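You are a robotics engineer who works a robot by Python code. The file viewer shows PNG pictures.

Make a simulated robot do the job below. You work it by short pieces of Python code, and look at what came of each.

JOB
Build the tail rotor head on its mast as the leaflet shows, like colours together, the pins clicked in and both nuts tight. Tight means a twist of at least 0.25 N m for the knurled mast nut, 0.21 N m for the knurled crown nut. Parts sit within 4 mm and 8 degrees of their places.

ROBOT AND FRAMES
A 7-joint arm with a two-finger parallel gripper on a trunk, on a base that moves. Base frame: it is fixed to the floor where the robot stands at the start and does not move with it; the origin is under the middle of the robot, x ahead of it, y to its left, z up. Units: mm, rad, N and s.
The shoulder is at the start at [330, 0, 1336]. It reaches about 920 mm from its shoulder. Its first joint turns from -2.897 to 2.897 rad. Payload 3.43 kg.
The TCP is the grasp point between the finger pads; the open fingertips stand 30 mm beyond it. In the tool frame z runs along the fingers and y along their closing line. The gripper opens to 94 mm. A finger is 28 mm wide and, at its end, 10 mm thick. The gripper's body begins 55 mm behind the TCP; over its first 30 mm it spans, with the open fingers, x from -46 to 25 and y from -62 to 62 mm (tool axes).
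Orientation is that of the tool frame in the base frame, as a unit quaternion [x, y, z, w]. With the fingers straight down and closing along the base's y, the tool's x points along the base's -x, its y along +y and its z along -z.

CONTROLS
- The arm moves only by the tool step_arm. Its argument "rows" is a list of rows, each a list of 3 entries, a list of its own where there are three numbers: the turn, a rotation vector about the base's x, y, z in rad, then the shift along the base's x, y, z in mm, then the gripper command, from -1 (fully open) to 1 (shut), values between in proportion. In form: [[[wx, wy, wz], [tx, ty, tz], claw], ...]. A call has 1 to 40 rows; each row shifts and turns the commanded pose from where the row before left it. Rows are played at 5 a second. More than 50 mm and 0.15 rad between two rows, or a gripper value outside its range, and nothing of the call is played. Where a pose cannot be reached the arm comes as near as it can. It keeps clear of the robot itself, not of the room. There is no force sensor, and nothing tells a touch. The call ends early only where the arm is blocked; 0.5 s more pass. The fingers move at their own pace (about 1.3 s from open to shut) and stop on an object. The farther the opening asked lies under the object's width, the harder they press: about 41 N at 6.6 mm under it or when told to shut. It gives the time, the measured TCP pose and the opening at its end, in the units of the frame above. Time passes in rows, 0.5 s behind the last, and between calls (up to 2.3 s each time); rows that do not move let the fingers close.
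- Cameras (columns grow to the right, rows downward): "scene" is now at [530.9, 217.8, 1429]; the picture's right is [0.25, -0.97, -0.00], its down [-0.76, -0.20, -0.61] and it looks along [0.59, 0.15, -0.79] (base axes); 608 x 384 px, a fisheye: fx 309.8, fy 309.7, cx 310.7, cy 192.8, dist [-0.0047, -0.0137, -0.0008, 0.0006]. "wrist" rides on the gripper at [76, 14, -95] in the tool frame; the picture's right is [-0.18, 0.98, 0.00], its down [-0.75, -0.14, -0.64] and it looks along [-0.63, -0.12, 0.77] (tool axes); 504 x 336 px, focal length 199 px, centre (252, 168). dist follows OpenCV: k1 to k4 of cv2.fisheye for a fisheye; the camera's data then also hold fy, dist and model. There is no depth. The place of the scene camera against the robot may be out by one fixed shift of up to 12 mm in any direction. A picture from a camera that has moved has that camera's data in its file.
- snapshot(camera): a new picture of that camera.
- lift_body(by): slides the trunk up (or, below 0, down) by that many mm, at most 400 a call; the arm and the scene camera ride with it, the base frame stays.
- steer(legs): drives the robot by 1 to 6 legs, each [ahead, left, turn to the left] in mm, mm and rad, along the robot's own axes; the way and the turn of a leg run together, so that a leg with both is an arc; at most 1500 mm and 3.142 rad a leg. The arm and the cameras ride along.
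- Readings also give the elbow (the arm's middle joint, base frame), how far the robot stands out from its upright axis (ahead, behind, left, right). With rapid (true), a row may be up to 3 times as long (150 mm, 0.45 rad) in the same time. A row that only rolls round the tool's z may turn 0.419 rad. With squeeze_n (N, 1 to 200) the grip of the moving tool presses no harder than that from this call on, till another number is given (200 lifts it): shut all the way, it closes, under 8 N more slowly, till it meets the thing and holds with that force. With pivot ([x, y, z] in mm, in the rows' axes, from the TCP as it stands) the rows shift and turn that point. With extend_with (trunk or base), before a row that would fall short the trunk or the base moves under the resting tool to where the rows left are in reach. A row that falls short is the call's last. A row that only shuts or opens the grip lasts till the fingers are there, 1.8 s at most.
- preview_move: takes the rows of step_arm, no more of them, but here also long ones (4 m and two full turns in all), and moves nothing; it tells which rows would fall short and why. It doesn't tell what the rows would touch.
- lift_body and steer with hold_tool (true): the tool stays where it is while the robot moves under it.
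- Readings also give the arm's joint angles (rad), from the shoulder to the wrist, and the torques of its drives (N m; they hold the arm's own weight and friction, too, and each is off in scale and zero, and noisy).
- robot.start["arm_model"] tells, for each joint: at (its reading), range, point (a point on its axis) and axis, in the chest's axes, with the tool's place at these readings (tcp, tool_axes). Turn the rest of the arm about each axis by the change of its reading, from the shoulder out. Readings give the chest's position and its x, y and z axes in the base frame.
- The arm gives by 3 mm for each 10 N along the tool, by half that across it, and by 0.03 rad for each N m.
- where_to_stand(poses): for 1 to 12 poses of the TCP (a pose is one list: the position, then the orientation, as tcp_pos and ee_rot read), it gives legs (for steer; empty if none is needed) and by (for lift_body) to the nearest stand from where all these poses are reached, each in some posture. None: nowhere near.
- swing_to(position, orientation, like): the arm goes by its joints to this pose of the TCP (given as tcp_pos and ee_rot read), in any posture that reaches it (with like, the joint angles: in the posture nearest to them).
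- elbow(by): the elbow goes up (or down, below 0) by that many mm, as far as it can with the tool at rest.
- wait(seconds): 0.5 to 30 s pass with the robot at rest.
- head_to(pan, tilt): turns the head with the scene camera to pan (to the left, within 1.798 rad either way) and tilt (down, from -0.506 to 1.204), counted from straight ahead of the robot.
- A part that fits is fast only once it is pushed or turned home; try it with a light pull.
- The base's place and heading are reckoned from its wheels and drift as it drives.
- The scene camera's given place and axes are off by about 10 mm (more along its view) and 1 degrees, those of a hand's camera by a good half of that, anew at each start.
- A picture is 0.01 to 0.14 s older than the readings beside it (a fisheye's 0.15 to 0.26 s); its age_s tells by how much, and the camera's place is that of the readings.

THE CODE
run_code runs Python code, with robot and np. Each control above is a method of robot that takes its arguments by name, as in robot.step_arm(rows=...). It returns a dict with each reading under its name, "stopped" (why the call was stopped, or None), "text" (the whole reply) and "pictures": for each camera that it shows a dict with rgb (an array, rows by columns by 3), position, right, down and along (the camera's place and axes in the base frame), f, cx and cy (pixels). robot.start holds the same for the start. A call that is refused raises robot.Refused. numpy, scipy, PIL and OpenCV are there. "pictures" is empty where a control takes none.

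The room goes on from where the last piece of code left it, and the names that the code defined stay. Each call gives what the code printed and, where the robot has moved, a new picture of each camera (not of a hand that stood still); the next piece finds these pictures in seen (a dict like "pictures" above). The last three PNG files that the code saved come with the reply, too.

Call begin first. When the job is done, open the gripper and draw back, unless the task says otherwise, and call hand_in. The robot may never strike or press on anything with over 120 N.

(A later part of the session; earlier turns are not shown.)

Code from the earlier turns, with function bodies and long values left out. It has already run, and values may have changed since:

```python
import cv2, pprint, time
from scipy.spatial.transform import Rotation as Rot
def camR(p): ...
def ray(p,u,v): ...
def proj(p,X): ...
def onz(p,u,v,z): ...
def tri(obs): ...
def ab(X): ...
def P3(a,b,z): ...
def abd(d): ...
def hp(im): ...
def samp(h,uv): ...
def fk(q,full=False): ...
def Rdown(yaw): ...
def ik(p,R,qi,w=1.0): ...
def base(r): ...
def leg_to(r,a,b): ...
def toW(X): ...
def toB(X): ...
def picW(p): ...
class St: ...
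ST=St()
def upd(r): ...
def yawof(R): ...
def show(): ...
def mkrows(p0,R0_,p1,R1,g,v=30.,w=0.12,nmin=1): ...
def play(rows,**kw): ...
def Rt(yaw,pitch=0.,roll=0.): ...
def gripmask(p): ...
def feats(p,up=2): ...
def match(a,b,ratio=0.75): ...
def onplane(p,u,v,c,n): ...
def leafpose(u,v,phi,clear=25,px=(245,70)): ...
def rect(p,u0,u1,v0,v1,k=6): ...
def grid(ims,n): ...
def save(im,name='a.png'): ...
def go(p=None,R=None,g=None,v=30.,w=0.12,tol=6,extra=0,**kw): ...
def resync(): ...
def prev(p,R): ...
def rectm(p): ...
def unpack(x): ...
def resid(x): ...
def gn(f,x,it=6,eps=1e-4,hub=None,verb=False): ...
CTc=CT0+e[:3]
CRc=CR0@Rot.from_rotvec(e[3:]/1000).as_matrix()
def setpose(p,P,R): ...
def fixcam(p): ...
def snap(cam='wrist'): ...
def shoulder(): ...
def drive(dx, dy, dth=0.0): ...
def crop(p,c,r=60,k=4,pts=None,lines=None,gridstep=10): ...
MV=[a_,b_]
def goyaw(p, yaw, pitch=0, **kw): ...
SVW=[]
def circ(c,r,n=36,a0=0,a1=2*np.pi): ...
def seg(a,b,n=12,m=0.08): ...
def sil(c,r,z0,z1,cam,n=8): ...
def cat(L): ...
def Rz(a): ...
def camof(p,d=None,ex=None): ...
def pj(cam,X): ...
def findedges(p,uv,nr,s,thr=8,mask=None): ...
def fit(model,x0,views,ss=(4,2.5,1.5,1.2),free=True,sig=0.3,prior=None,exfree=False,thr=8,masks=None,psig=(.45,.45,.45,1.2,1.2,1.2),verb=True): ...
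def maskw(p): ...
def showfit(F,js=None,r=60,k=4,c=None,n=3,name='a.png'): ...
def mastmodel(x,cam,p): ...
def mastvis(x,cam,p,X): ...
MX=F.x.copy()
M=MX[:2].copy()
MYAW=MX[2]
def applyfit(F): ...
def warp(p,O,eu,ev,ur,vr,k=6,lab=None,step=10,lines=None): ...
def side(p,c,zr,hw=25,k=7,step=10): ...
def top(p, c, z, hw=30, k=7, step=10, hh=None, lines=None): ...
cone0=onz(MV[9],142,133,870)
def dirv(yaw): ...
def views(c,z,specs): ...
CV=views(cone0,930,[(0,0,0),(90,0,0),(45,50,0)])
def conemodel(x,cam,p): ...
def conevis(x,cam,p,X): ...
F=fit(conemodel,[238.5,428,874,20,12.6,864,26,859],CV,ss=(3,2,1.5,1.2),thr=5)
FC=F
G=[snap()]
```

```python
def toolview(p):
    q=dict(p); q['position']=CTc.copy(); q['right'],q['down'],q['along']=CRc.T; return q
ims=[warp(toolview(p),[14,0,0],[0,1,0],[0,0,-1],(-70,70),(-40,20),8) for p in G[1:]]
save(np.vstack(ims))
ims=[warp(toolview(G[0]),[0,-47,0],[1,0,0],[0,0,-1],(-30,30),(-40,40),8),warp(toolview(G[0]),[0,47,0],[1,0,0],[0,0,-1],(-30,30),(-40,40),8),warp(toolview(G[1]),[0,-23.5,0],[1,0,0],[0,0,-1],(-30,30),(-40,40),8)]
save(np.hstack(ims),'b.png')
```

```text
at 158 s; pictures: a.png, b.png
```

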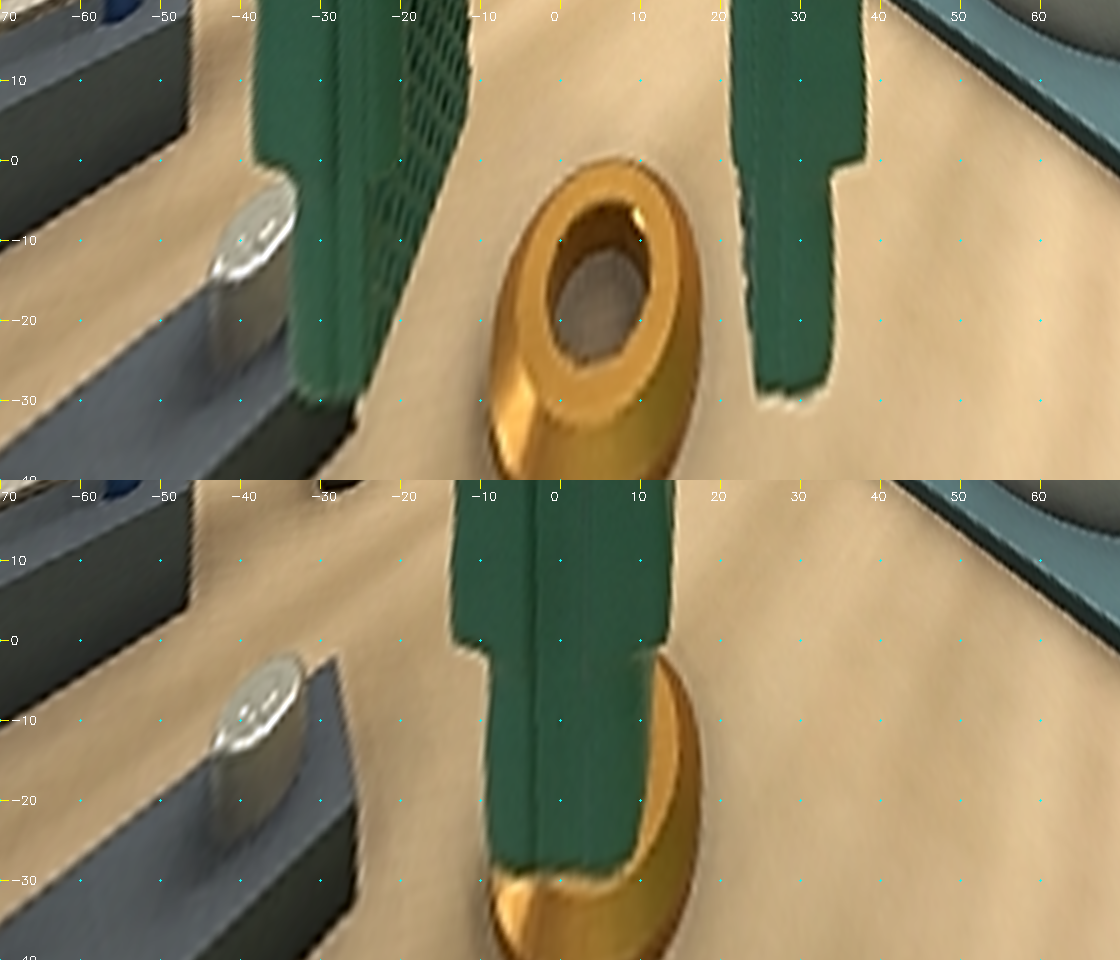

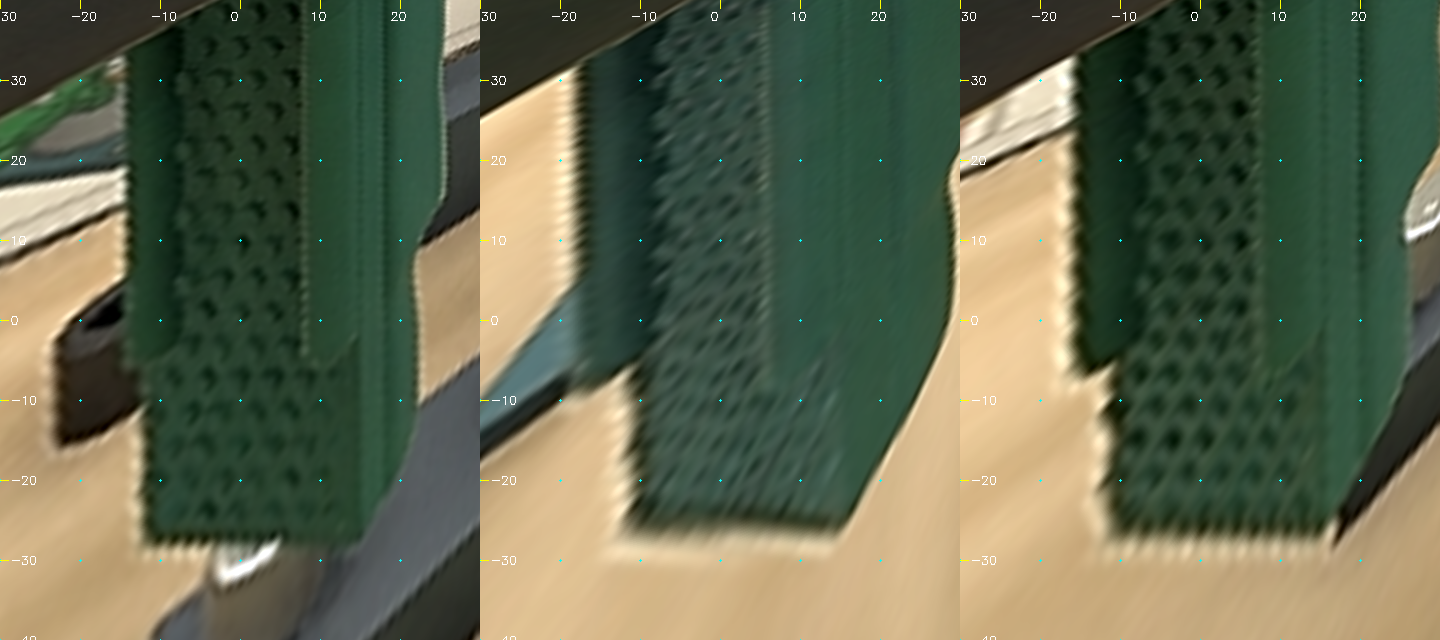

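```python
def gw(w): return float(np.clip(1-2*w/94.2,-1,1))
cone=FC.x[:2].copy()
goyaw(np.r_[cone,940],90,g=gw(66))
go(np.r_[cone,905],v=15)
go(np.r_[cone,892],v=5,extra=1); p=snap(); show()
def shiftmodel(model,x0,n=3):
    def m(d,cam,p):
        X,T=model(x0,cam-np.r_[d,np.zeros(3-len(d))],p); return X+np.r_[d,np.zeros(3-len(d))],T
    if hasattr(model,'vis'): m.vis=lambda d,cam,p,X: model.vis(x0,cam-np.r_[d,np.zeros(3-len(d))],p,X-np.r_[d,np.zeros(3-len(d))])
    return m
def fingermask(w):
    m=np.full((336,504),255,np.uint8); cam=(CTc,CRc)
    for sg in (1,-1):
        for (z0,z1,y0,y1) in [(0,30.5,0,11.5),(-55,6,-3.5,16)]:
            X=np.array([[x,sg*(w/2+y),z] for x in (-14.5,14.5) for y in (y0,y1) for z in (z0,z1)],float)
            cv2.fillConvexPoly(m,cv2.convexHull(np.round(pj(cam,X)).astype(np.int32)),0)
    cv2.fillPoly(m,[np.array([[20,336],[55,262],[82,255],[410,226],[445,265],[485,336]])],0)
    return cv2.erode(m,np.ones((4,4),np.uint8))
def maskw(p):
    if 'mask' not in p: p['mask']=fingermask(p['w'])
    return p['mask']
CX=FC.x.copy()
F=fit(shiftmodel(conemodel,CX),[0,0,0],[p],ss=(3,2,1.5,1.2),free=False,thr=5,prior=[5,5,1]); showfit(F,r=70,k=5)
print('cone in tool',p['R'].T@(CX[:3]+F.x-p['P']))
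```

```text
p [238.6 428.6 892.8] yaw 90.2 z-axis [-0.006  0.002 -1.   ] w 65.5 q [ 0.47  1.32 -2.43  2.18  0.8  -1.09  0.45] t 162.1
x [-0.73 -1.03  0.36] sd [0.07 0.15 0.24] rms [0.29] n [81]
cone in tool [-0.59   0.069 17.948]
at 162 s; pictures: scene, wrist, a.png
```

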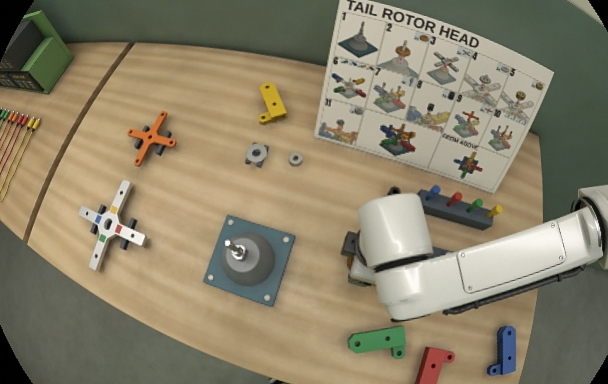

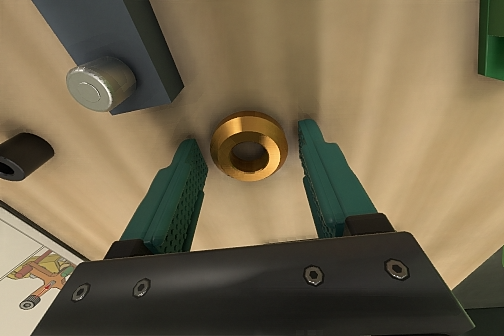

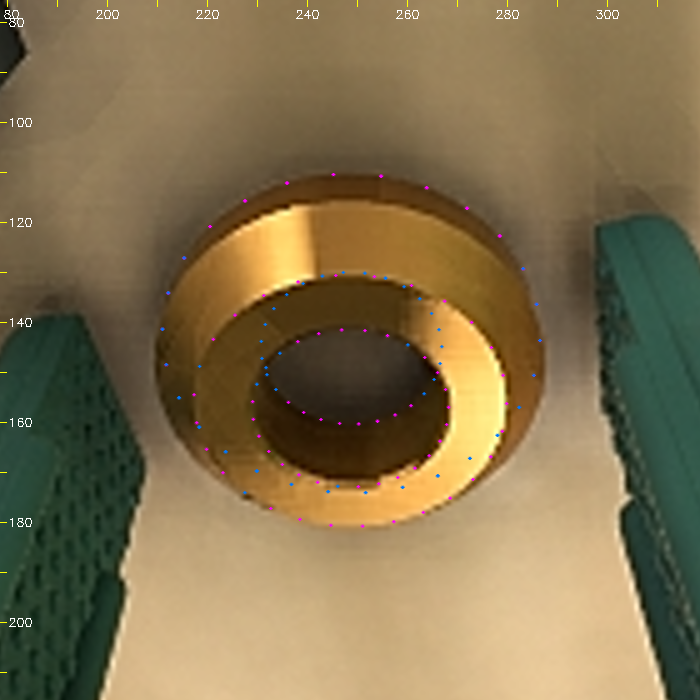

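```python
go(ST.cp+[0,0,-1.3],v=3)
go(g=1.0,squeeze_n=25,extra=2); show()
go(ST.cp+[0,0,40],v=10,extra=1); p=snap(); show()
def inhand(model,x0,p,ref,zt,prior=(3,3,0.7),**kw):
    # fit a shift of an upright model held in the upright hand; returns the reference point in the tool frame
    guess=p['P']+p['R']@np.array(zt,float); d0=guess-ref
    F=fit(shiftmodel(model,x0),d0,[p],free=False,prior=list(prior),**kw)
    F.t=p['R'].T@(ref+F.x-p['P']); print('in tool',F.t); return F
F=inhand(conemodel,CX,p,CX[:3],[0,0,16.6],ss=(3,2,1.5,1.2),thr=5); showfit(F,r=70,k=5);
```

```text
p [239.4 429.7 891.4] yaw 90.2 z-axis [-0.006  0.002 -1.   ] w 50.4 q [ 0.47  1.31 -2.43  2.18  0.8  -1.09  0.45] t 164.2
p [239.1 427.9 932.2] yaw 90.2 z-axis [-0.006  0.002 -1.   ] w 50.4 q [ 0.48  1.39 -2.38  2.28  0.86 -1.13  0.47] t 165.6
x [-0.34 -0.71 41.02] sd [0.07 0.14 0.24] rms [0.26] n [76]
in tool [-0.844  0.187 16.525]
at 166 s; pictures: scene, wrist, a.png
```

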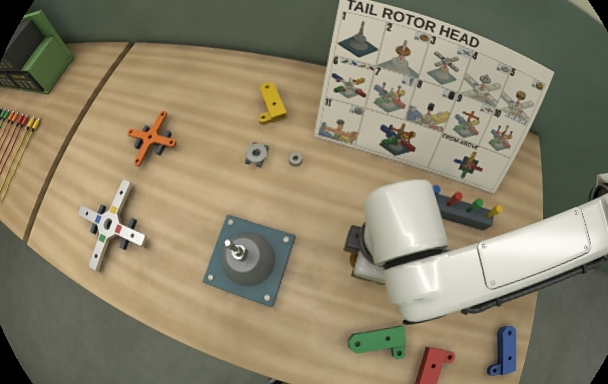

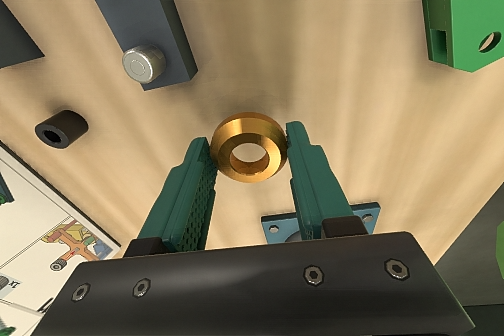

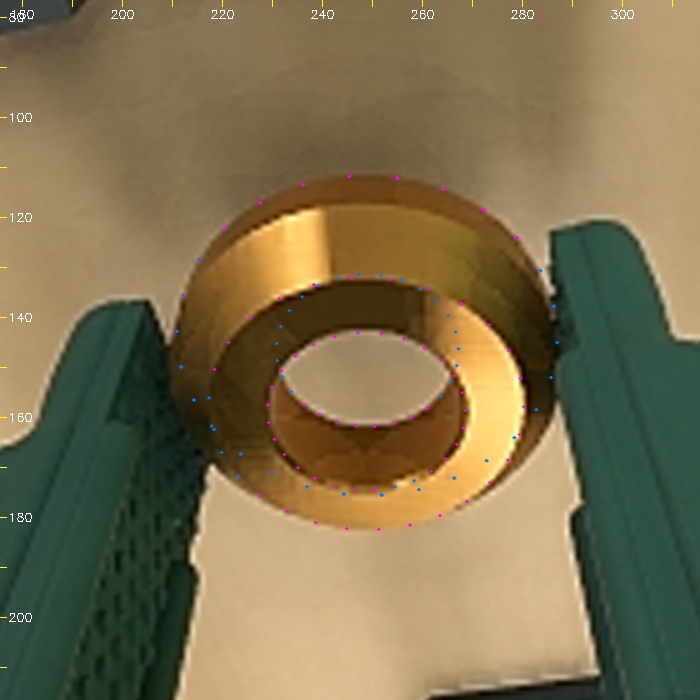

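```python
HT=F.t.copy()
def addmask(p,X,grow=3):
    m=maskw(p).copy(); h=np.zeros_like(m)
    cv2.fillConvexPoly(h,cv2.convexHull(np.round(proj(p,X)).astype(np.int32)),255)
    m[cv2.dilate(h,np.ones((2*grow+1,2*grow+1),np.uint8))>0]=0; p['mask']=m
def cylpts(c,r,z0,z1): return np.vstack([circ([c[0],c[1],z0],r,24)[0],circ([c[0],c[1],z1],r,24)[0]])
def held(p,t): return p['P']+p['R']@np.asarray(t,float)
MG=dict(sil=True)
def mast2(x,cam,p):
    return mastmodel(np.r_[x[0],x[1],x[3],MX[3:]],cam-[0,0,x[2]],p)[0]+[0,0,x[2]],mastmodel(np.r_[x[0],x[1],x[3],MX[3:]],cam-[0,0,x[2]],p)[1]
def mast2vis(x,cam,p,X):
    ok=mastvis(np.r_[x[0],x[1],x[3],MX[3:]],cam,p,X)
    return ok
mast2.vis=mast2vis
def locmast(ps,ss=(3,2,1.5,1.2),prior=(5,5,0.6,0.3),verb=True):
    ps=ps if isinstance(ps,list) else [ps]
    return fit(mast2,[M[0],M[1],0,MYAW],ps,ss=ss,free=len(ps)>1,prior=list(prior),verb=verb)
def over(xy,z,t):
    # TCP place that puts tool point t over xy, with TCP height z
    o=ST.cR@np.asarray(t,float); return np.array([xy[0]-o[0],xy[1]-o[1],z])
go([ST.cp[0],ST.cp[1],1070]); go(over(M,1070,HT)); go(over(M,1056,HT),v=8,extra=1)
def conecheck():
    p=snap(); h=held(p,HT); addmask(p,cylpts(h,26,h[2]-14,h[2]))
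    F=locmast(p); hb=held(p,HT+[0,0,14]); d=F.x[:2]-hb[:2]; print('bottom z',round(hb[2]-F.x[2],1),'need',d,'cmd',ST.cp); return p,F,d
p,F,d=conecheck(); showfit(F,r=100,k=4,c=[M[0],M[1],960]);
```

```text
x [180.   628.51  -0.66   0.81] sd [0.09 0.14 0.33 0.15] rms [0.23] n [64]
bottom z 1026.1 need [-0.394  0.963] cmd [ 180.118  627.371 1056.   ]
at 170 s; pictures: scene, wrist, a.png
```

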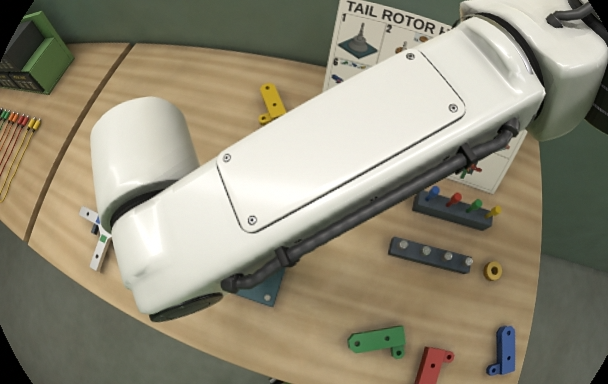

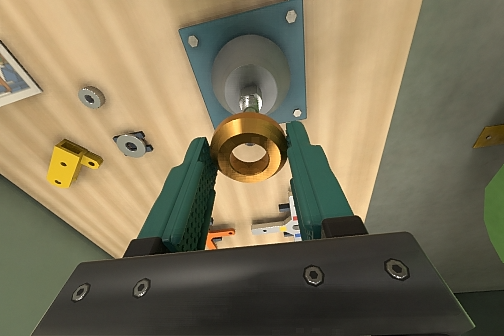

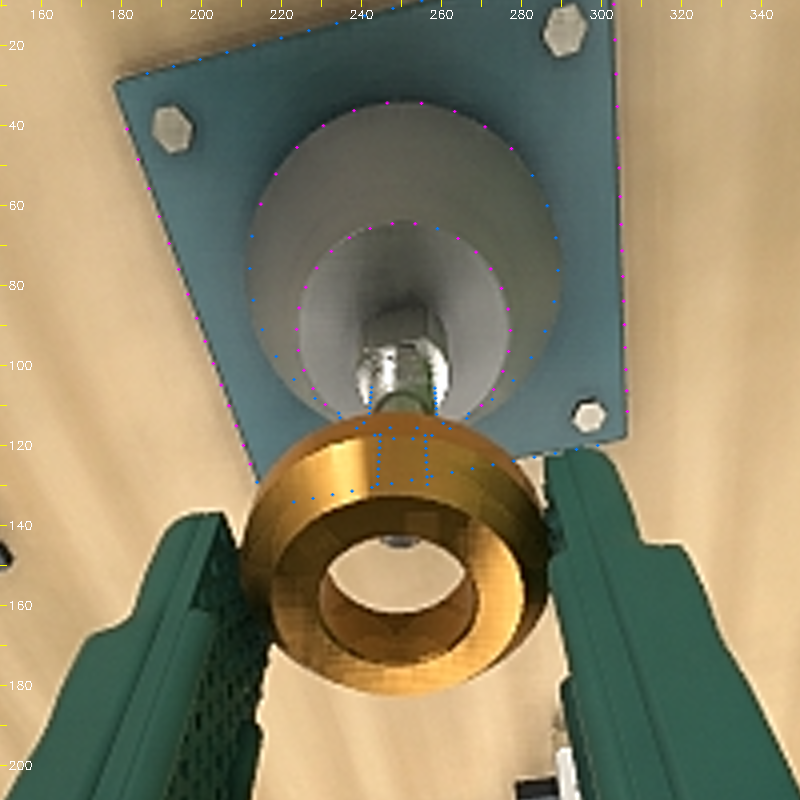

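```python
go(np.r_[ST.cp[:2]+d*0.7,980],v=8,extra=1)
for i in range(3):
    p,F,d=conecheck()
    if np.linalg.norm(d)<0.2: break
    go(ST.cp+np.r_[d,0],extra=1)
p,F,d=conecheck(); showfit(F,r=110,k=4,c=[M[0],M[1],940]); show()
```

```text
x [179.03 628.56  -0.52   0.82] sd [0.08 0.11 0.22 0.14] rms [0.19] n [50]
bottom z 950.0 need [0.32  0.831] cmd [179.843 628.045 980.   ]
x [179.53 628.68   0.39   0.77] sd [0.09 0.11 0.23 0.14] rms [0.19] n [48]
bottom z 950.0 need [ 0.648 -0.261] cmd [180.163 628.876 980.   ]
x [180.27 628.29   1.13   0.86] sd [0.09 0.11 0.24 0.15] rms [0.21] n [50]
bottom z 950.4 need [-0.256 -0.106] cmd [180.811 628.616 980.   ]
x [179.21 628.59   1.1    0.83] sd [0.09 0.12 0.23 0.14] rms [0.24] n [50]
bottom z 950.5 need [-0.726  0.314] cmd [180.555 628.51  980.   ]
p [180.6 627.7 982.1] yaw 90.0 z-axis [-0.006  0.002 -1.   ] w 50.4 q [-0.08  1.39 -2.09  2.1   1.13 -1.23  0.74] t 174.0
at 174 s; pictures: scene, wrist, a.png
```

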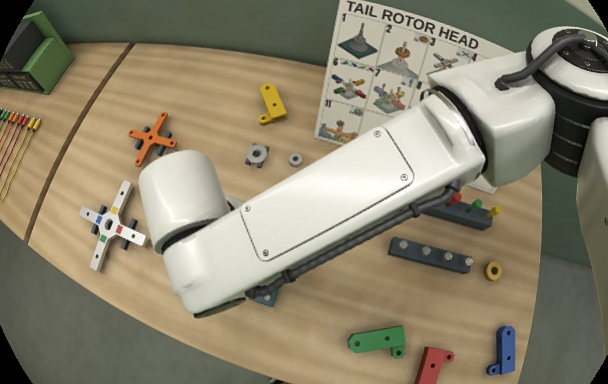

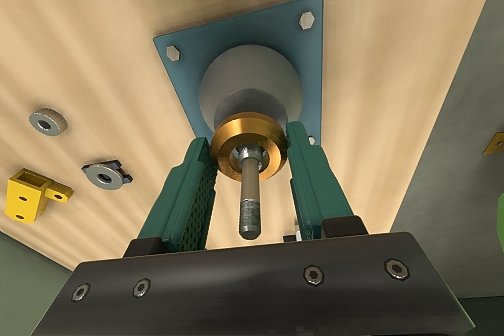

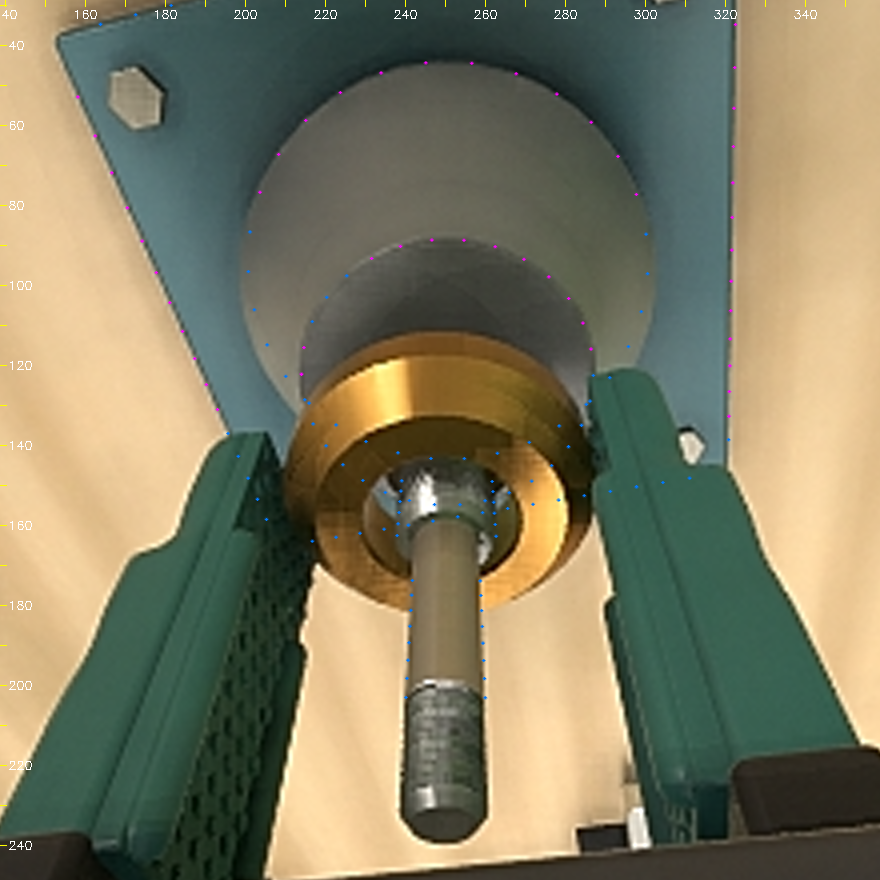

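```python
def tipmodel(x,cam,p):
    a=np.arctan2(M[1]-cam[1],M[0]-cam[0])
    return cat([circ([M[0],M[1],x[0]],x[1],10,a-0.9,a+0.9)]+sil(M,x[2],1003,1015,cam,6))
Ft=fit(tipmodel,[1018.5,3.8,5],MV[2:]+SVW,free=False,ss=(2,1.5,1.2),prior=[2,0.5,1])
TIP=Ft.x.copy()
FEAT=dict(plate=True,housing=True,m16=True,shaft=(975,1000),thread=True,tip=True)
def mast3(x,cam,p):
    R=Rz(np.radians(MYAW)); c=np.r_[M,0]; L=[]; hs,zp,rb,zh,rh,r1,r2=MX[3:]
    cs=[c+R@[a*hs,b*hs,zp] for a,b in [(1,1),(-1,1),(-1,-1),(1,-1)]]
    for i in range(4): L.append(seg(cs[i],cs[(i+1)%4],24))
    L.append(circ([M[0],M[1],zh],rh,40)); L.append(circ([M[0],M[1],zp],rb,40))
    L+=sil(c,r1,972,999,cam,10); L+=sil(c,TIP[2],1003,1015,cam,6)
    a=np.arctan2(M[1]-cam[1],M[0]-cam[0]); L.append(circ([M[0],M[1],TIP[0]],TIP[1],10,a-0.9,a+0.9))
    return cat(L)
def mast3vis(x,cam,p,X):
    ok=np.ones(len(X),bool); d=np.r_[M-cam[:2],0]; d/=np.linalg.norm(d); rel=(X-np.r_[M,0]); u=rel@d; lat=np.abs(rel@[-d[1],d[0],0]); R=Rz(np.radians(MYAW))
    for i,nn in enumerate([(0,1),(-1,0),(0,-1),(1,0)]):
        ok[24*i:24*i+24]=((cam-X[24*i:24*i+24])@(R@np.r_[nn,0]))<0
    ok[:136]&=~((u[:136]>0)&(lat[:136]<16)); ok[136:176]&=u[136:176]<0
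    ok[176:]&=X[176:,2]>FEAT.get('zmin',0)
    uv=proj(p,X)
    for H in p.get('occ',[])+[dict(X=o) for o in OCC]:
        hull=cv2.convexHull(proj(p,H['X']).astype(np.float32)); zt=H['X'][:,2].max()
        for k in np.where(ok&(X[:,2]<zt+1))[0]:
            if cv2.pointPolygonTest(hull,(float(uv[k,0]),float(uv[k,1])),True)>-3: ok[k]=False
    return ok
OCC=[]
mast3.vis=mast3vis
def locpose(p,occ=None,ss=(3,2,1.5,1.2),ps=1.5,verb=False,model=None):
    p['occ']=[dict(X=o) for o in (occ or [])]
    F=fit(model or mast3,[],[p],ss=ss,psig=(ps,ps,min(ps,0.6),1.2,1.2,1.5),verb=verb); applyfit(F); F.dd=F.d[0].copy(); F.d[:]=0
    return F
def conecheck():
    p=snap(); h=held(p,HT); F=locpose(p,[cylpts(h,26,h[2]-14,h[2])])
    hb=held(p,HT+[0,0,14]); d=M-hb[:2]; print('bottom z',round(hb[2],1),'need',d,'P-cmd',p['P']-ST.cp,'corr',F.dd.round(1),F.rms,F.n); return p,F,d
for i in range(3):
    p,F,d=conecheck(); go(extra=0)
F2=inhand(conemodel,CX,p,CX[:3],HT,ss=(2,1.5,1.2),thr=5)
showfit(F,r=120,k=4,c=[M[0],M[1],950]);
```

```text
x [1017.94    3.47    4.82] sd [0.06 0.06 0.05] rms [0.27, 0.23, 0.31, 0.3, 0.28, 0.59, 0.51, 0.33, 0.49, 0.31, 0.34] n [17, 16, 22, 21, 21, 22, 22, 22, 11, 22, 21]
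bottom z 950.6 need [-0.659  0.207] P-cmd [ 0.381 -1.406  1.123] corr [ 0.6 -0.2 -1.  -0.7 -0.4  0.5] [0.21] [107]
bottom z 950.3 need [-0.23   0.391] P-cmd [-0.054 -1.578  0.824] corr [ 0.7  0.6 -0.3 -0.4 -0.2  0.8] [0.22] [105]
bottom z 950.3 need [-0.179  0.39 ] P-cmd [-0.104 -1.577  0.825] corr [ 0.7  0.6 -0.3 -0.5 -0.3  0.7] [0.22] [104]
x [-58.49 198.59  90.05] sd [0.08 0.16 0.28] rms [0.38] n [67]
in tool [-0.715  0.207 16.203]
at 175 s; pictures: scene, wrist, a.png
```

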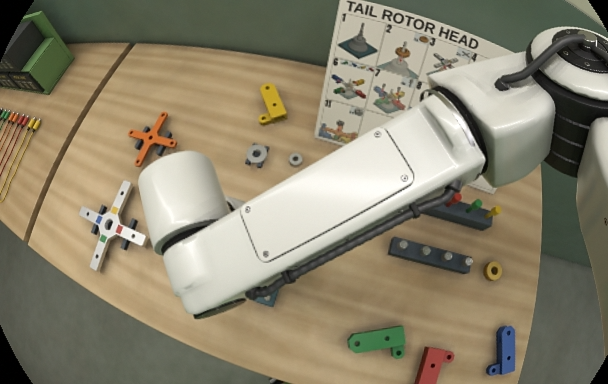

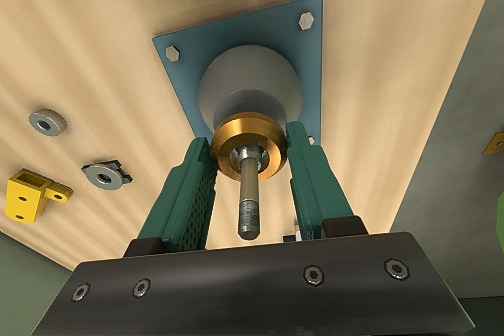

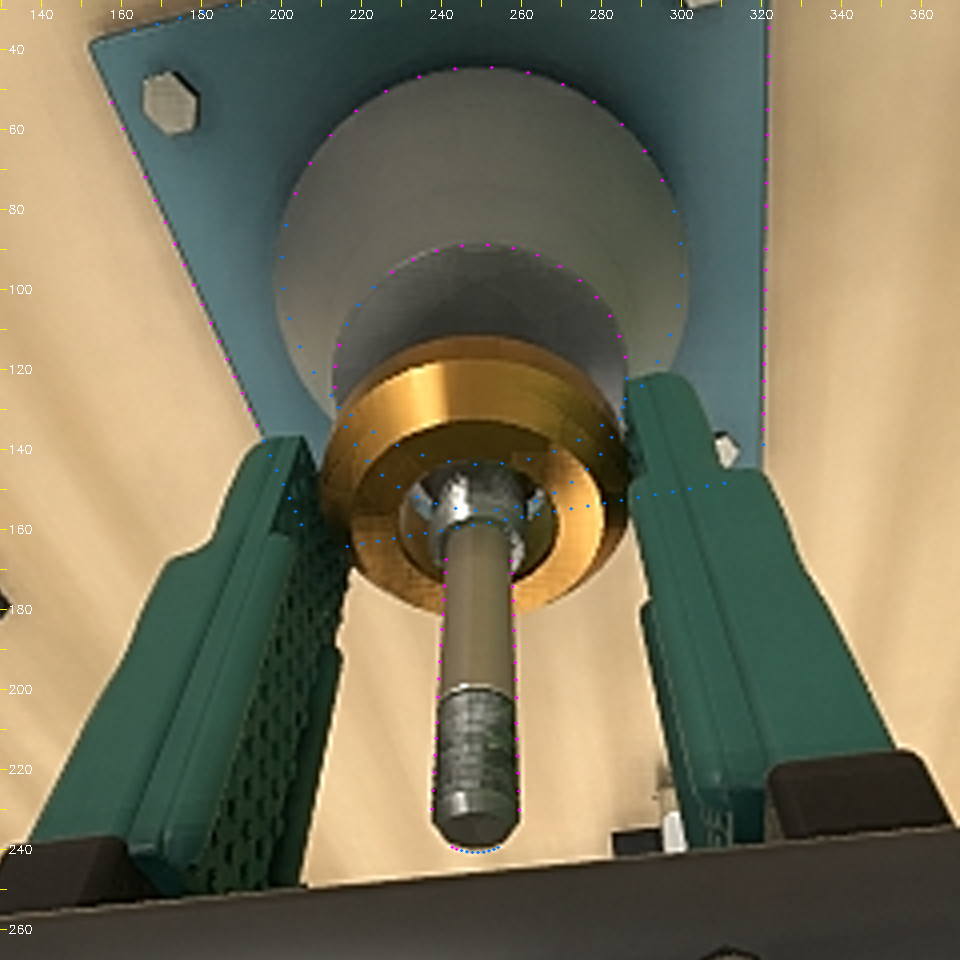

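```python
go(ST.cp+[-0.2,0.35,-3],v=3,extra=2); p,F,d=conecheck()
if np.linalg.norm(d)<0.45:
    go(ST.cp+np.r_[d*0.5,-5],v=1.5,extra=2); p,F,d=conecheck()
    F2=inhand(conemodel,CX,p,CX[:3],HT,ss=(2,1.5,1.2),thr=5)
print(ST.tau)
showfit(F,r=120,k=4,c=[M[0],M[1],950]);
```

```text
bottom z 946.8 need [-0.46 -0.66] P-cmd [ 0.372 -0.879  0.336] corr [ 0.2 -0.6  0.3 -0.3 -0.4  0.7] [0.16] [102]
[-3.26 21.14  9.05  2.55 -0.89 -0.08  0.14]
at 176 s; pictures: scene, wrist, a.png
```

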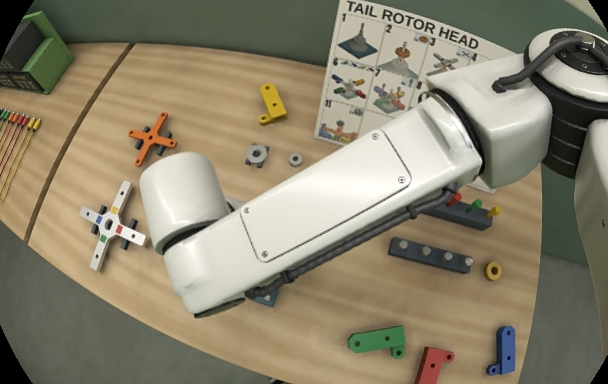

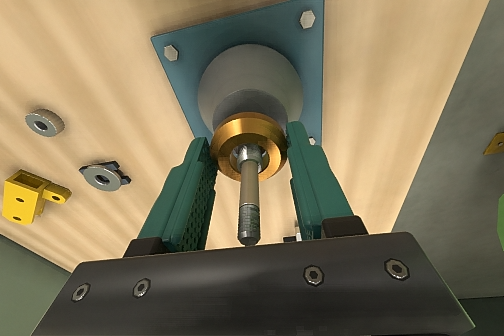

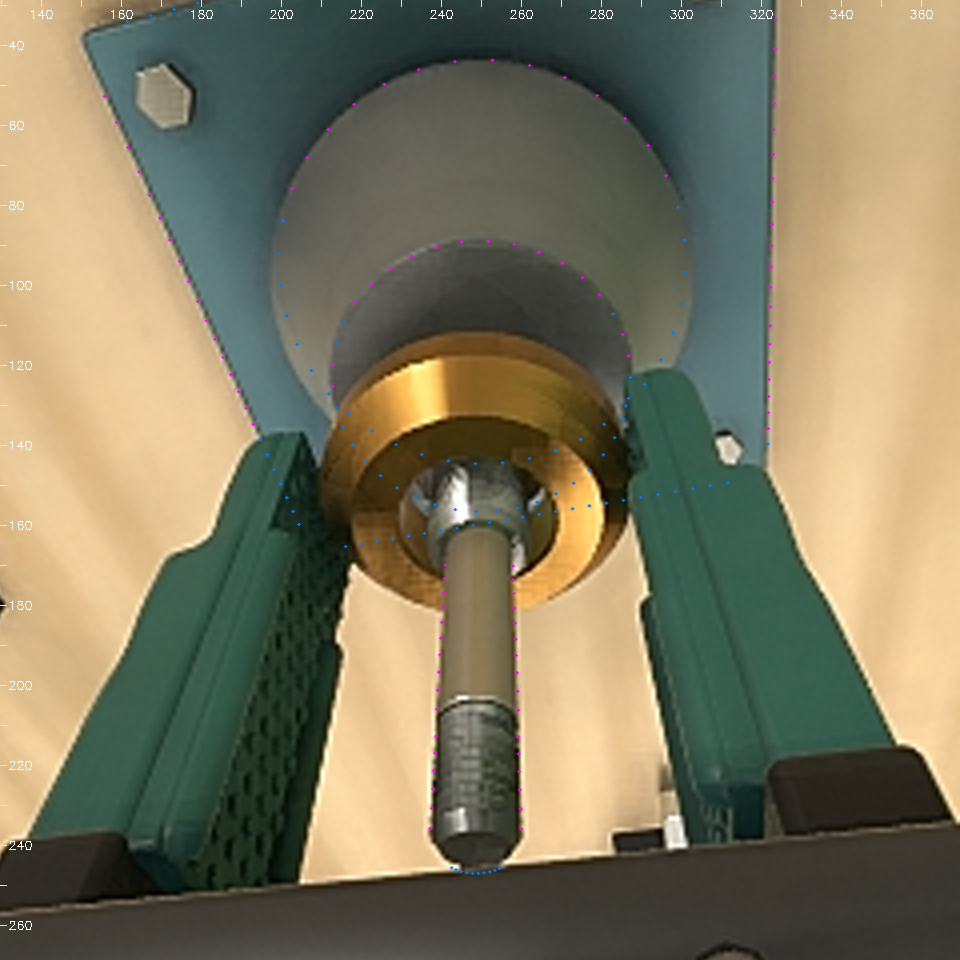

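```python
go(ST.cp+np.r_[d*0.8,-0.8],v=3,extra=2); p,F,d=conecheck()
go(ST.cp+np.r_[d*0.7,-1],v=3,extra=2); p,F,d=conecheck()
go(ST.cp+np.r_[d*0.7,-2],v=1,extra=2); p,F,d=conecheck()
F2=inhand(conemodel,CX,p,CX[:3],HT,ss=(2,1.5,1.2),thr=5); print(ST.tau)
```

```text
bottom z 946.0 need [0.066 0.451] P-cmd [ 0.217 -1.475  0.321] corr [ 0.7 -0.5 -0.4 -0.6 -1.   0.5] [0.18] [99]
bottom z 946.1 need [0.001 0.466] P-cmd [ 0.233 -1.81   1.379] corr [ 0.6 -0.5 -0.3 -0.5 -1.   0.7] [0.16] [99]
bottom z 943.2 need [ 0.131 -0.061] P-cmd [ 0.13  -1.619  0.516] corr [ 0.8 -0.3 -0.7 -0.3 -1.   0.6] [0.17] [98]
x [-58.82 199.08  82.83] sd [0.08 0.16 0.28] rms [0.29] n [65]
in tool [-0.764  0.236 16.316]
[-3.12 20.79  9.32  2.01 -1.11 -0.11  0.14]
at 178 s; pictures: scene, wrist
```

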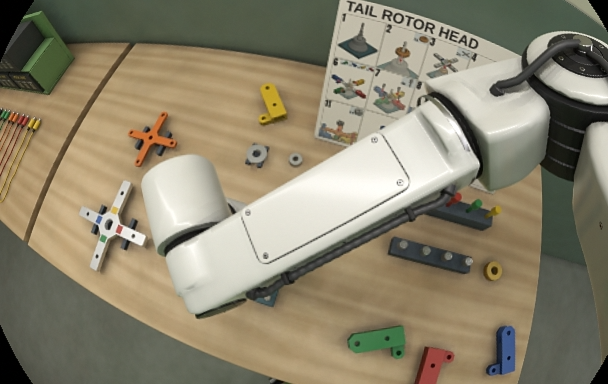

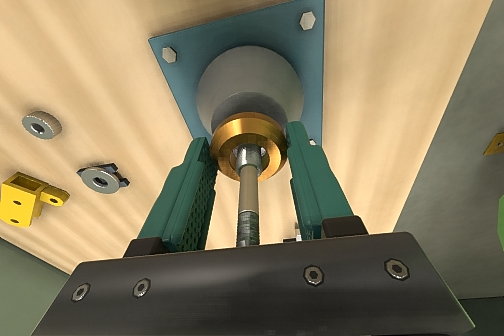

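```python
go(ST.cp+[0,0,-6.5],v=1.5,extra=2); p,F,d=conecheck()
F2=inhand(conemodel,CX,p,CX[:3],HT,ss=(2,1.5,1.2),thr=5); print(ST.tau)
if p['P'][2]-ST.cp[2]<2:
    go(g=gw(66),extra=3); p=snap()
    go(ST.cp+[0,0,95],v=15)
    save(crop(p,(250,140),110,4))
```

```text
bottom z 936.7 need [ 0.243 -0.272] P-cmd [-0.208 -1.383  0.539] corr [-1.1  0.4 -0.7 -0.   0.2  0.2] [0.18] [91]
x [-59.03 199.26  76.49] sd [0.08 0.16 0.28] rms [0.31] n [67]
in tool [-0.717  0.232 16.179]
[-3.19 20.87  9.66  2.2  -1.01 -0.07  0.05]
at 183 s; pictures: scene, wrist, a.png
```

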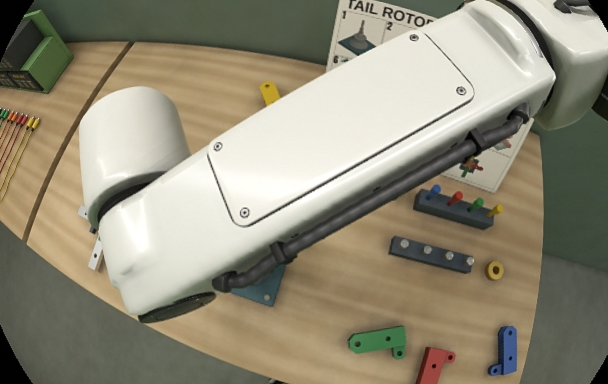

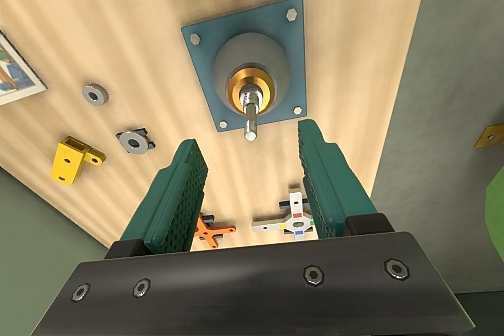

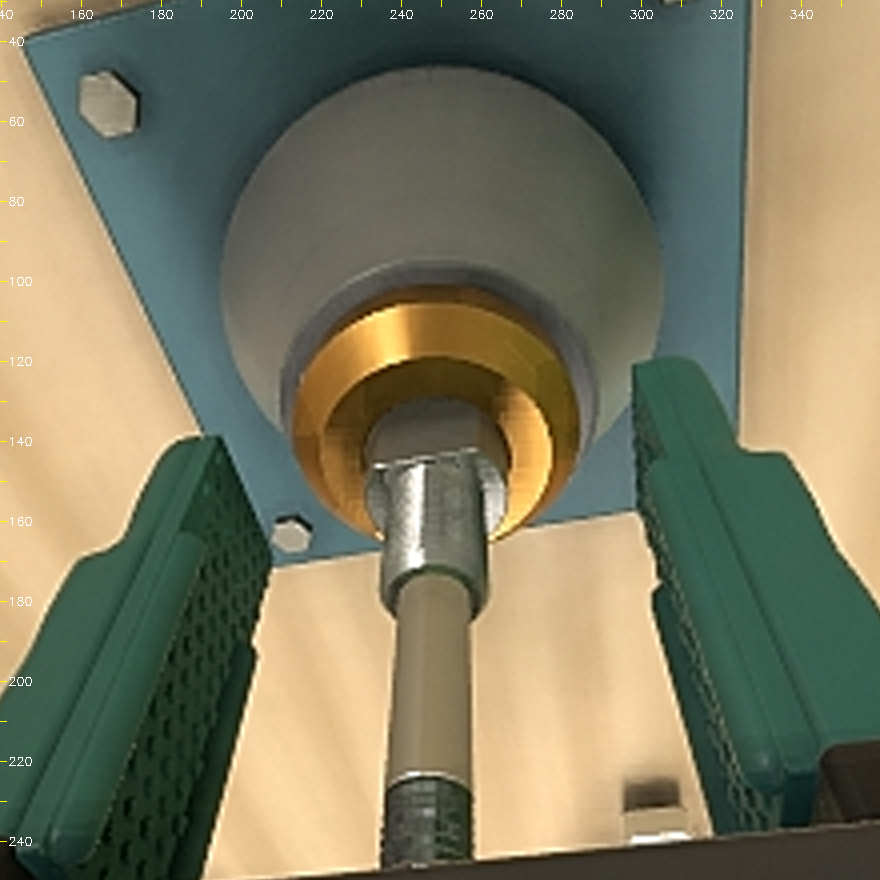

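```python
F=locpose(p); F2=fit(shiftmodel(conemodel,CX),[M[0]-CX[0],M[1]-CX[1],59],[p],free=False,prior=[.5,.5,3],thr=5); print('cone top',CX[:3]+F2.x)
go([ST.cp[0],ST.cp[1]+40,1080],g=-1)
drive(0,90)
def refind(yaws=(60,120),z=1075,ss=(8,5,3,2,1.5,1.2)):
    global M,MYAW
    ps=[]
    for y in yaws:
        goyaw(np.r_[M,z]-10*dirv(y),y,extra=1); ps.append(snap())
    def m(x,cam,p):
        R=Rz(np.radians(x[2])); c=np.r_[M,0]; X,T=mast3([],R.T@(cam-c-[x[0],x[1],0])+c,p)
        return (X-c)@R.T+c+[x[0],x[1],0],T@R.T
    def mv(x,cam,p,X):
        return mast3vis([],cam-[x[0],x[1],0],p,X-[x[0],x[1],0])
    m.vis=mv
    F=fit(m,[0,0,0],ps,ss=ss,prior=[10,10,1]); M=M+F.x[:2]; MYAW+=F.x[2]; print('M',M,MYAW); return F
F=refind()
hub0=np.array([140,950.])
HV=views(hub0,1000,[(90,20,0)])
save(top(HV[0],hub0,885,120,4,20))
```

```text
x [-58.52 198.68  59.76] sd [0.08 0.18 0.37] rms [0.43] n [70]
cone top [180.13  627.762 934.34 ]
base [-374.542  359.182    0.   ] 0.001 shoulder [ -41.319  360.305 1397.8  ]
x [-0.41 -0.94  0.14] sd [0.33 0.34 0.1 ] rms [0.18, 0.19] n [174, 145]
M [179.526 627.28 ] 1.0506075206819523
at 192 s; pictures: scene, wrist, a.png
```

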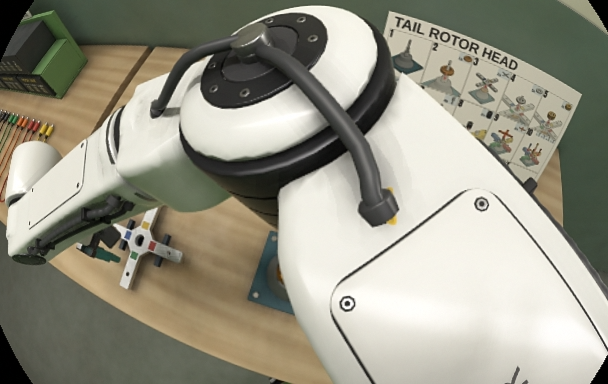

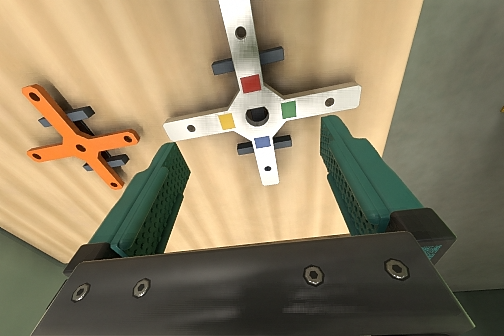

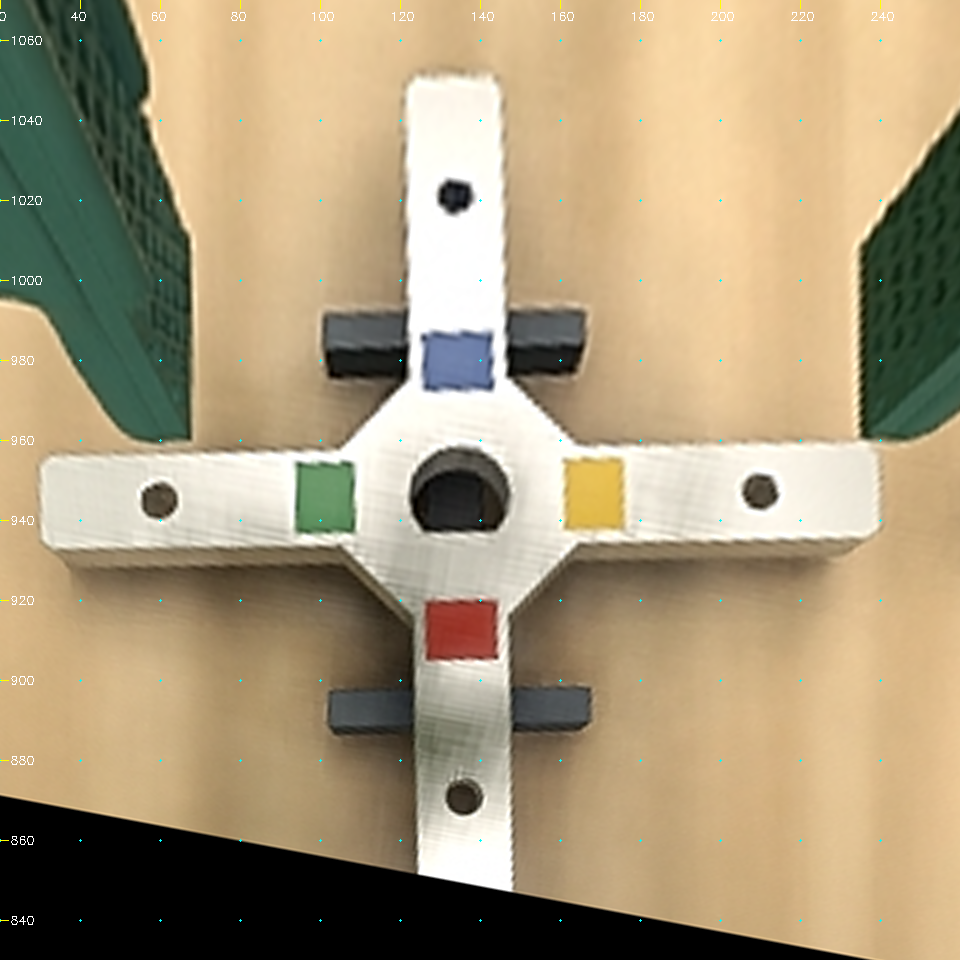

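```python
hub0=np.array([135,946.])
HV+=views(hub0,950,[(135,10,0),(180,30,0),(45,10,0),(0,30,0)])
def hubparts(x):
    cx,cy,zt,yaw,rh,fl,hw,L,rp,rph,oc,th=x; c=np.array([cx,cy,zt]); R=Rz(np.radians(yaw)); P=[]; N=[]
    def add(l,n=None): P.append((l[0]@R.T+c,l[1]@R.T)); N.append(np.tile(np.zeros(3) if n is None else R@n,(len(l[0]),1)))
    add(circ([0,0,0],rh,24,-0.6,np.pi+0.6)); add(seg([-7,-fl,0],[7,-fl,0],8))
    for k in range(4):
        Q=Rz(k*np.pi/2); tq=lambda l:(l[0]@Q.T,l[1]@Q.T)
        add(tq(circ([rp,0,0],rph,10)))
        add(tq(seg([34,hw,0],[L-6,hw,0],10)),Q@[0,1,0]); add(tq(seg([34,-hw,0],[L-6,-hw,0],10)),Q@[0,-1,0])
        add(tq(seg([L,-8,0],[L,8,0],4)),Q@[1,0,0])
        add(tq(seg([oc-hw,hw,0],[hw,oc-hw,0],6,0.15)),Q@[.707,.707,0])
    return P,np.vstack(N)
def hubmodel(x,cam,p):
    P,N=hubparts(x); X,T=cat(P)
    # sides that face the camera show their lower edge against the background
    X=X.copy(); X[((cam-X)*N).sum(1)>0,2]-=x[11]
    return X,T
def hubvis(x,cam,p,X):
    P,N=hubparts(x); a=((cam-X)*N).sum(1); return (a<=0)|(a>45)
hubmodel.vis=hubvis
print(tri([(HV[0],257,115)]+[(q,*proj(q,[135,946,885])) for q in HV[1:2]]))
save(grid([top(q,hub0,885,60,4,20) for q in HV[1:]],2))
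```

```text
(array([134.586, 946.386, 883.621]), [array([0. , 0.2]), array([ 0.2, -0.2])])
at 202 s; pictures: scene, wrist, a.png
```

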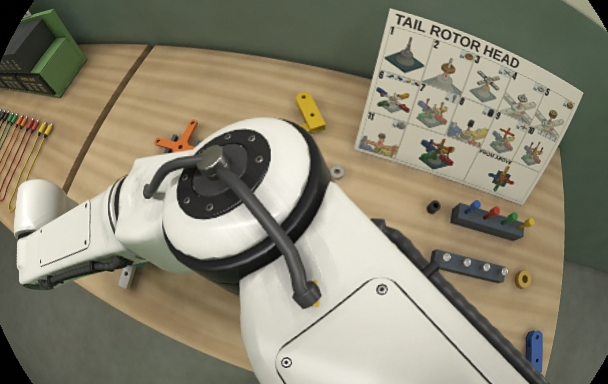

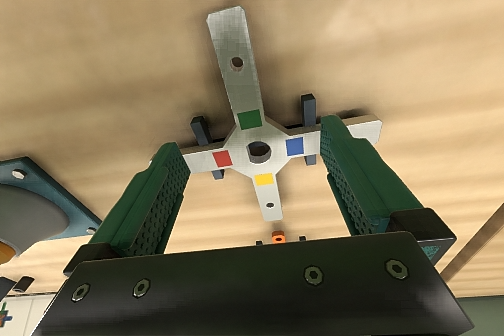

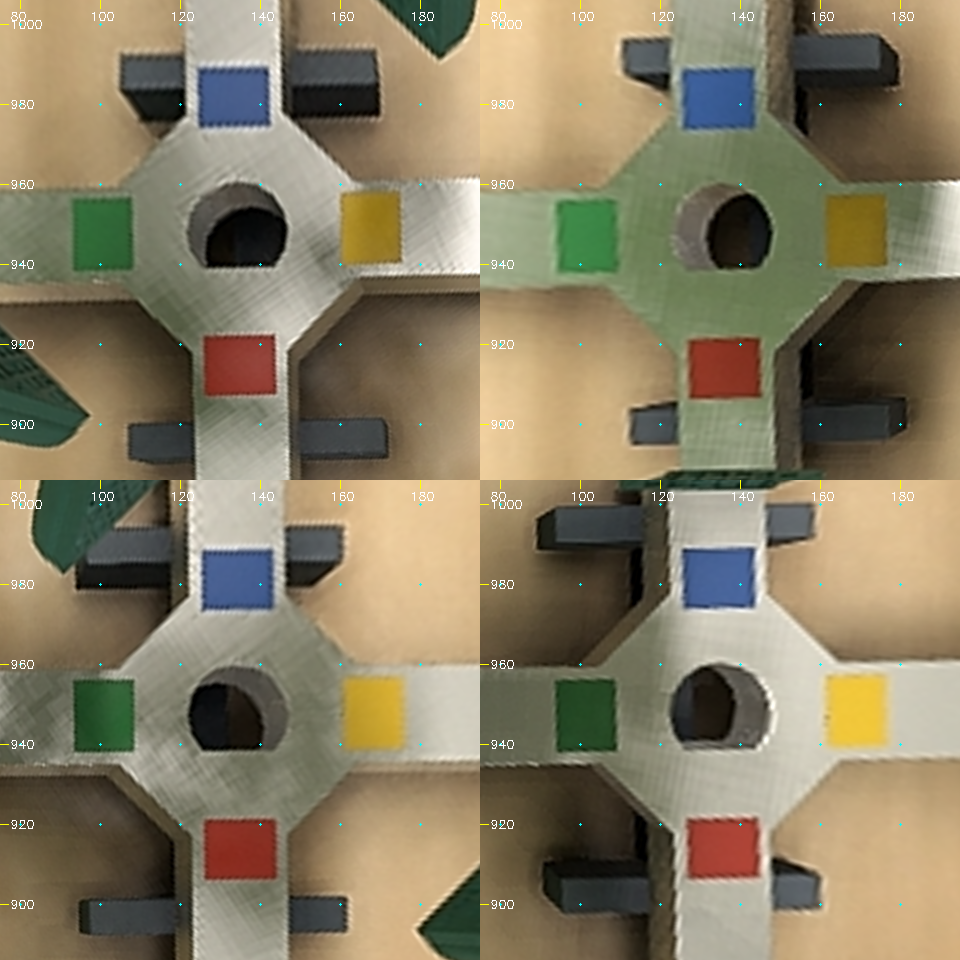

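```python
def hubparts(x):
    cx,cy,zt,yaw,rh,fl,hw,L,rp,rph,oc,th,p0,p1,pw=x; c=np.array([cx,cy,zt]); R=Rz(np.radians(yaw)); P=[]; N=[]
    def add(l,n=None): P.append((l[0]@R.T+c,l[1]@R.T)); N.append(np.tile(np.zeros(3) if n is None else R@n,(len(l[0]),1)))
    add(circ([0,0,0],rh,24,-0.6,np.pi+0.6)); add(seg([-7,-fl,0],[7,-fl,0],8))
    for k in range(4):
        Q=Rz(k*np.pi/2); tq=lambda l:(l[0]@Q.T,l[1]@Q.T)
        add(tq(circ([rp,0,0],rph,10)))
        add(tq(seg([54,hw,0],[L-6,hw,0],8)),Q@[0,1,0]); add(tq(seg([54,-hw,0],[L-6,-hw,0],8)),Q@[0,-1,0])
        add(tq(seg([L,-8,0],[L,8,0],4)),Q@[1,0,0])
        add(tq(seg([oc-hw,hw,0],[hw,oc-hw,0],6,0.15)),Q@[.707,.707,0])
        for a,b in [((p0,-pw),(p0,pw)),((p1,-pw),(p1,pw)),((p0,pw),(p1,pw)),((p0,-pw),(p1,-pw))]:
            add(tq(seg([a[0],a[1],0.2],[b[0],b[1],0.2],5,0.2)))
    return P,np.vstack(N)
FH=fit(hubmodel,[134.5,948,885,0.9,12.5,9,12,105,75,4.5,41,12,26,41,9],HV,ss=(3,2,1.5,1.2),psig=(.8,.8,.6,1.2,1.2,1.2)); print(FH.d.round(1)); HX=FH.x.copy()
showfit(FH,[1,2,3,4],r=110,k=3,n=2,c=HX[:3]);
```

```text
x [134.71 947.64 884.54   1.    12.49   9.    11.85 105.23  75.48   4.52  41.95  12.02  26.2   41.21   9.03] sd [0.36 0.4  0.69 0.04 0.07 0.08 0.07 0.42 0.31 0.04 0.18 0.18 0.11 0.17 0.05] rms [0.15, 0.16, 0.15, 0.18, 0.14] n [229, 229, 184, 225, 185]
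[[-0.1  1.2  0.4  0.3  0.3  1.1]
 [ 0.8 -1.   0.5 -0.4  0.7 -3.9]
 [-0.6 -0.2 -0.3 -0.2  0.4 -1.4]
 [ 0.1  0.2 -0.2 -0.9 -0.3  4. ]
 [-0.3 -0.1 -0.4  0.1  0.3  0.2]]
at 202 s; pictures: a.png
```

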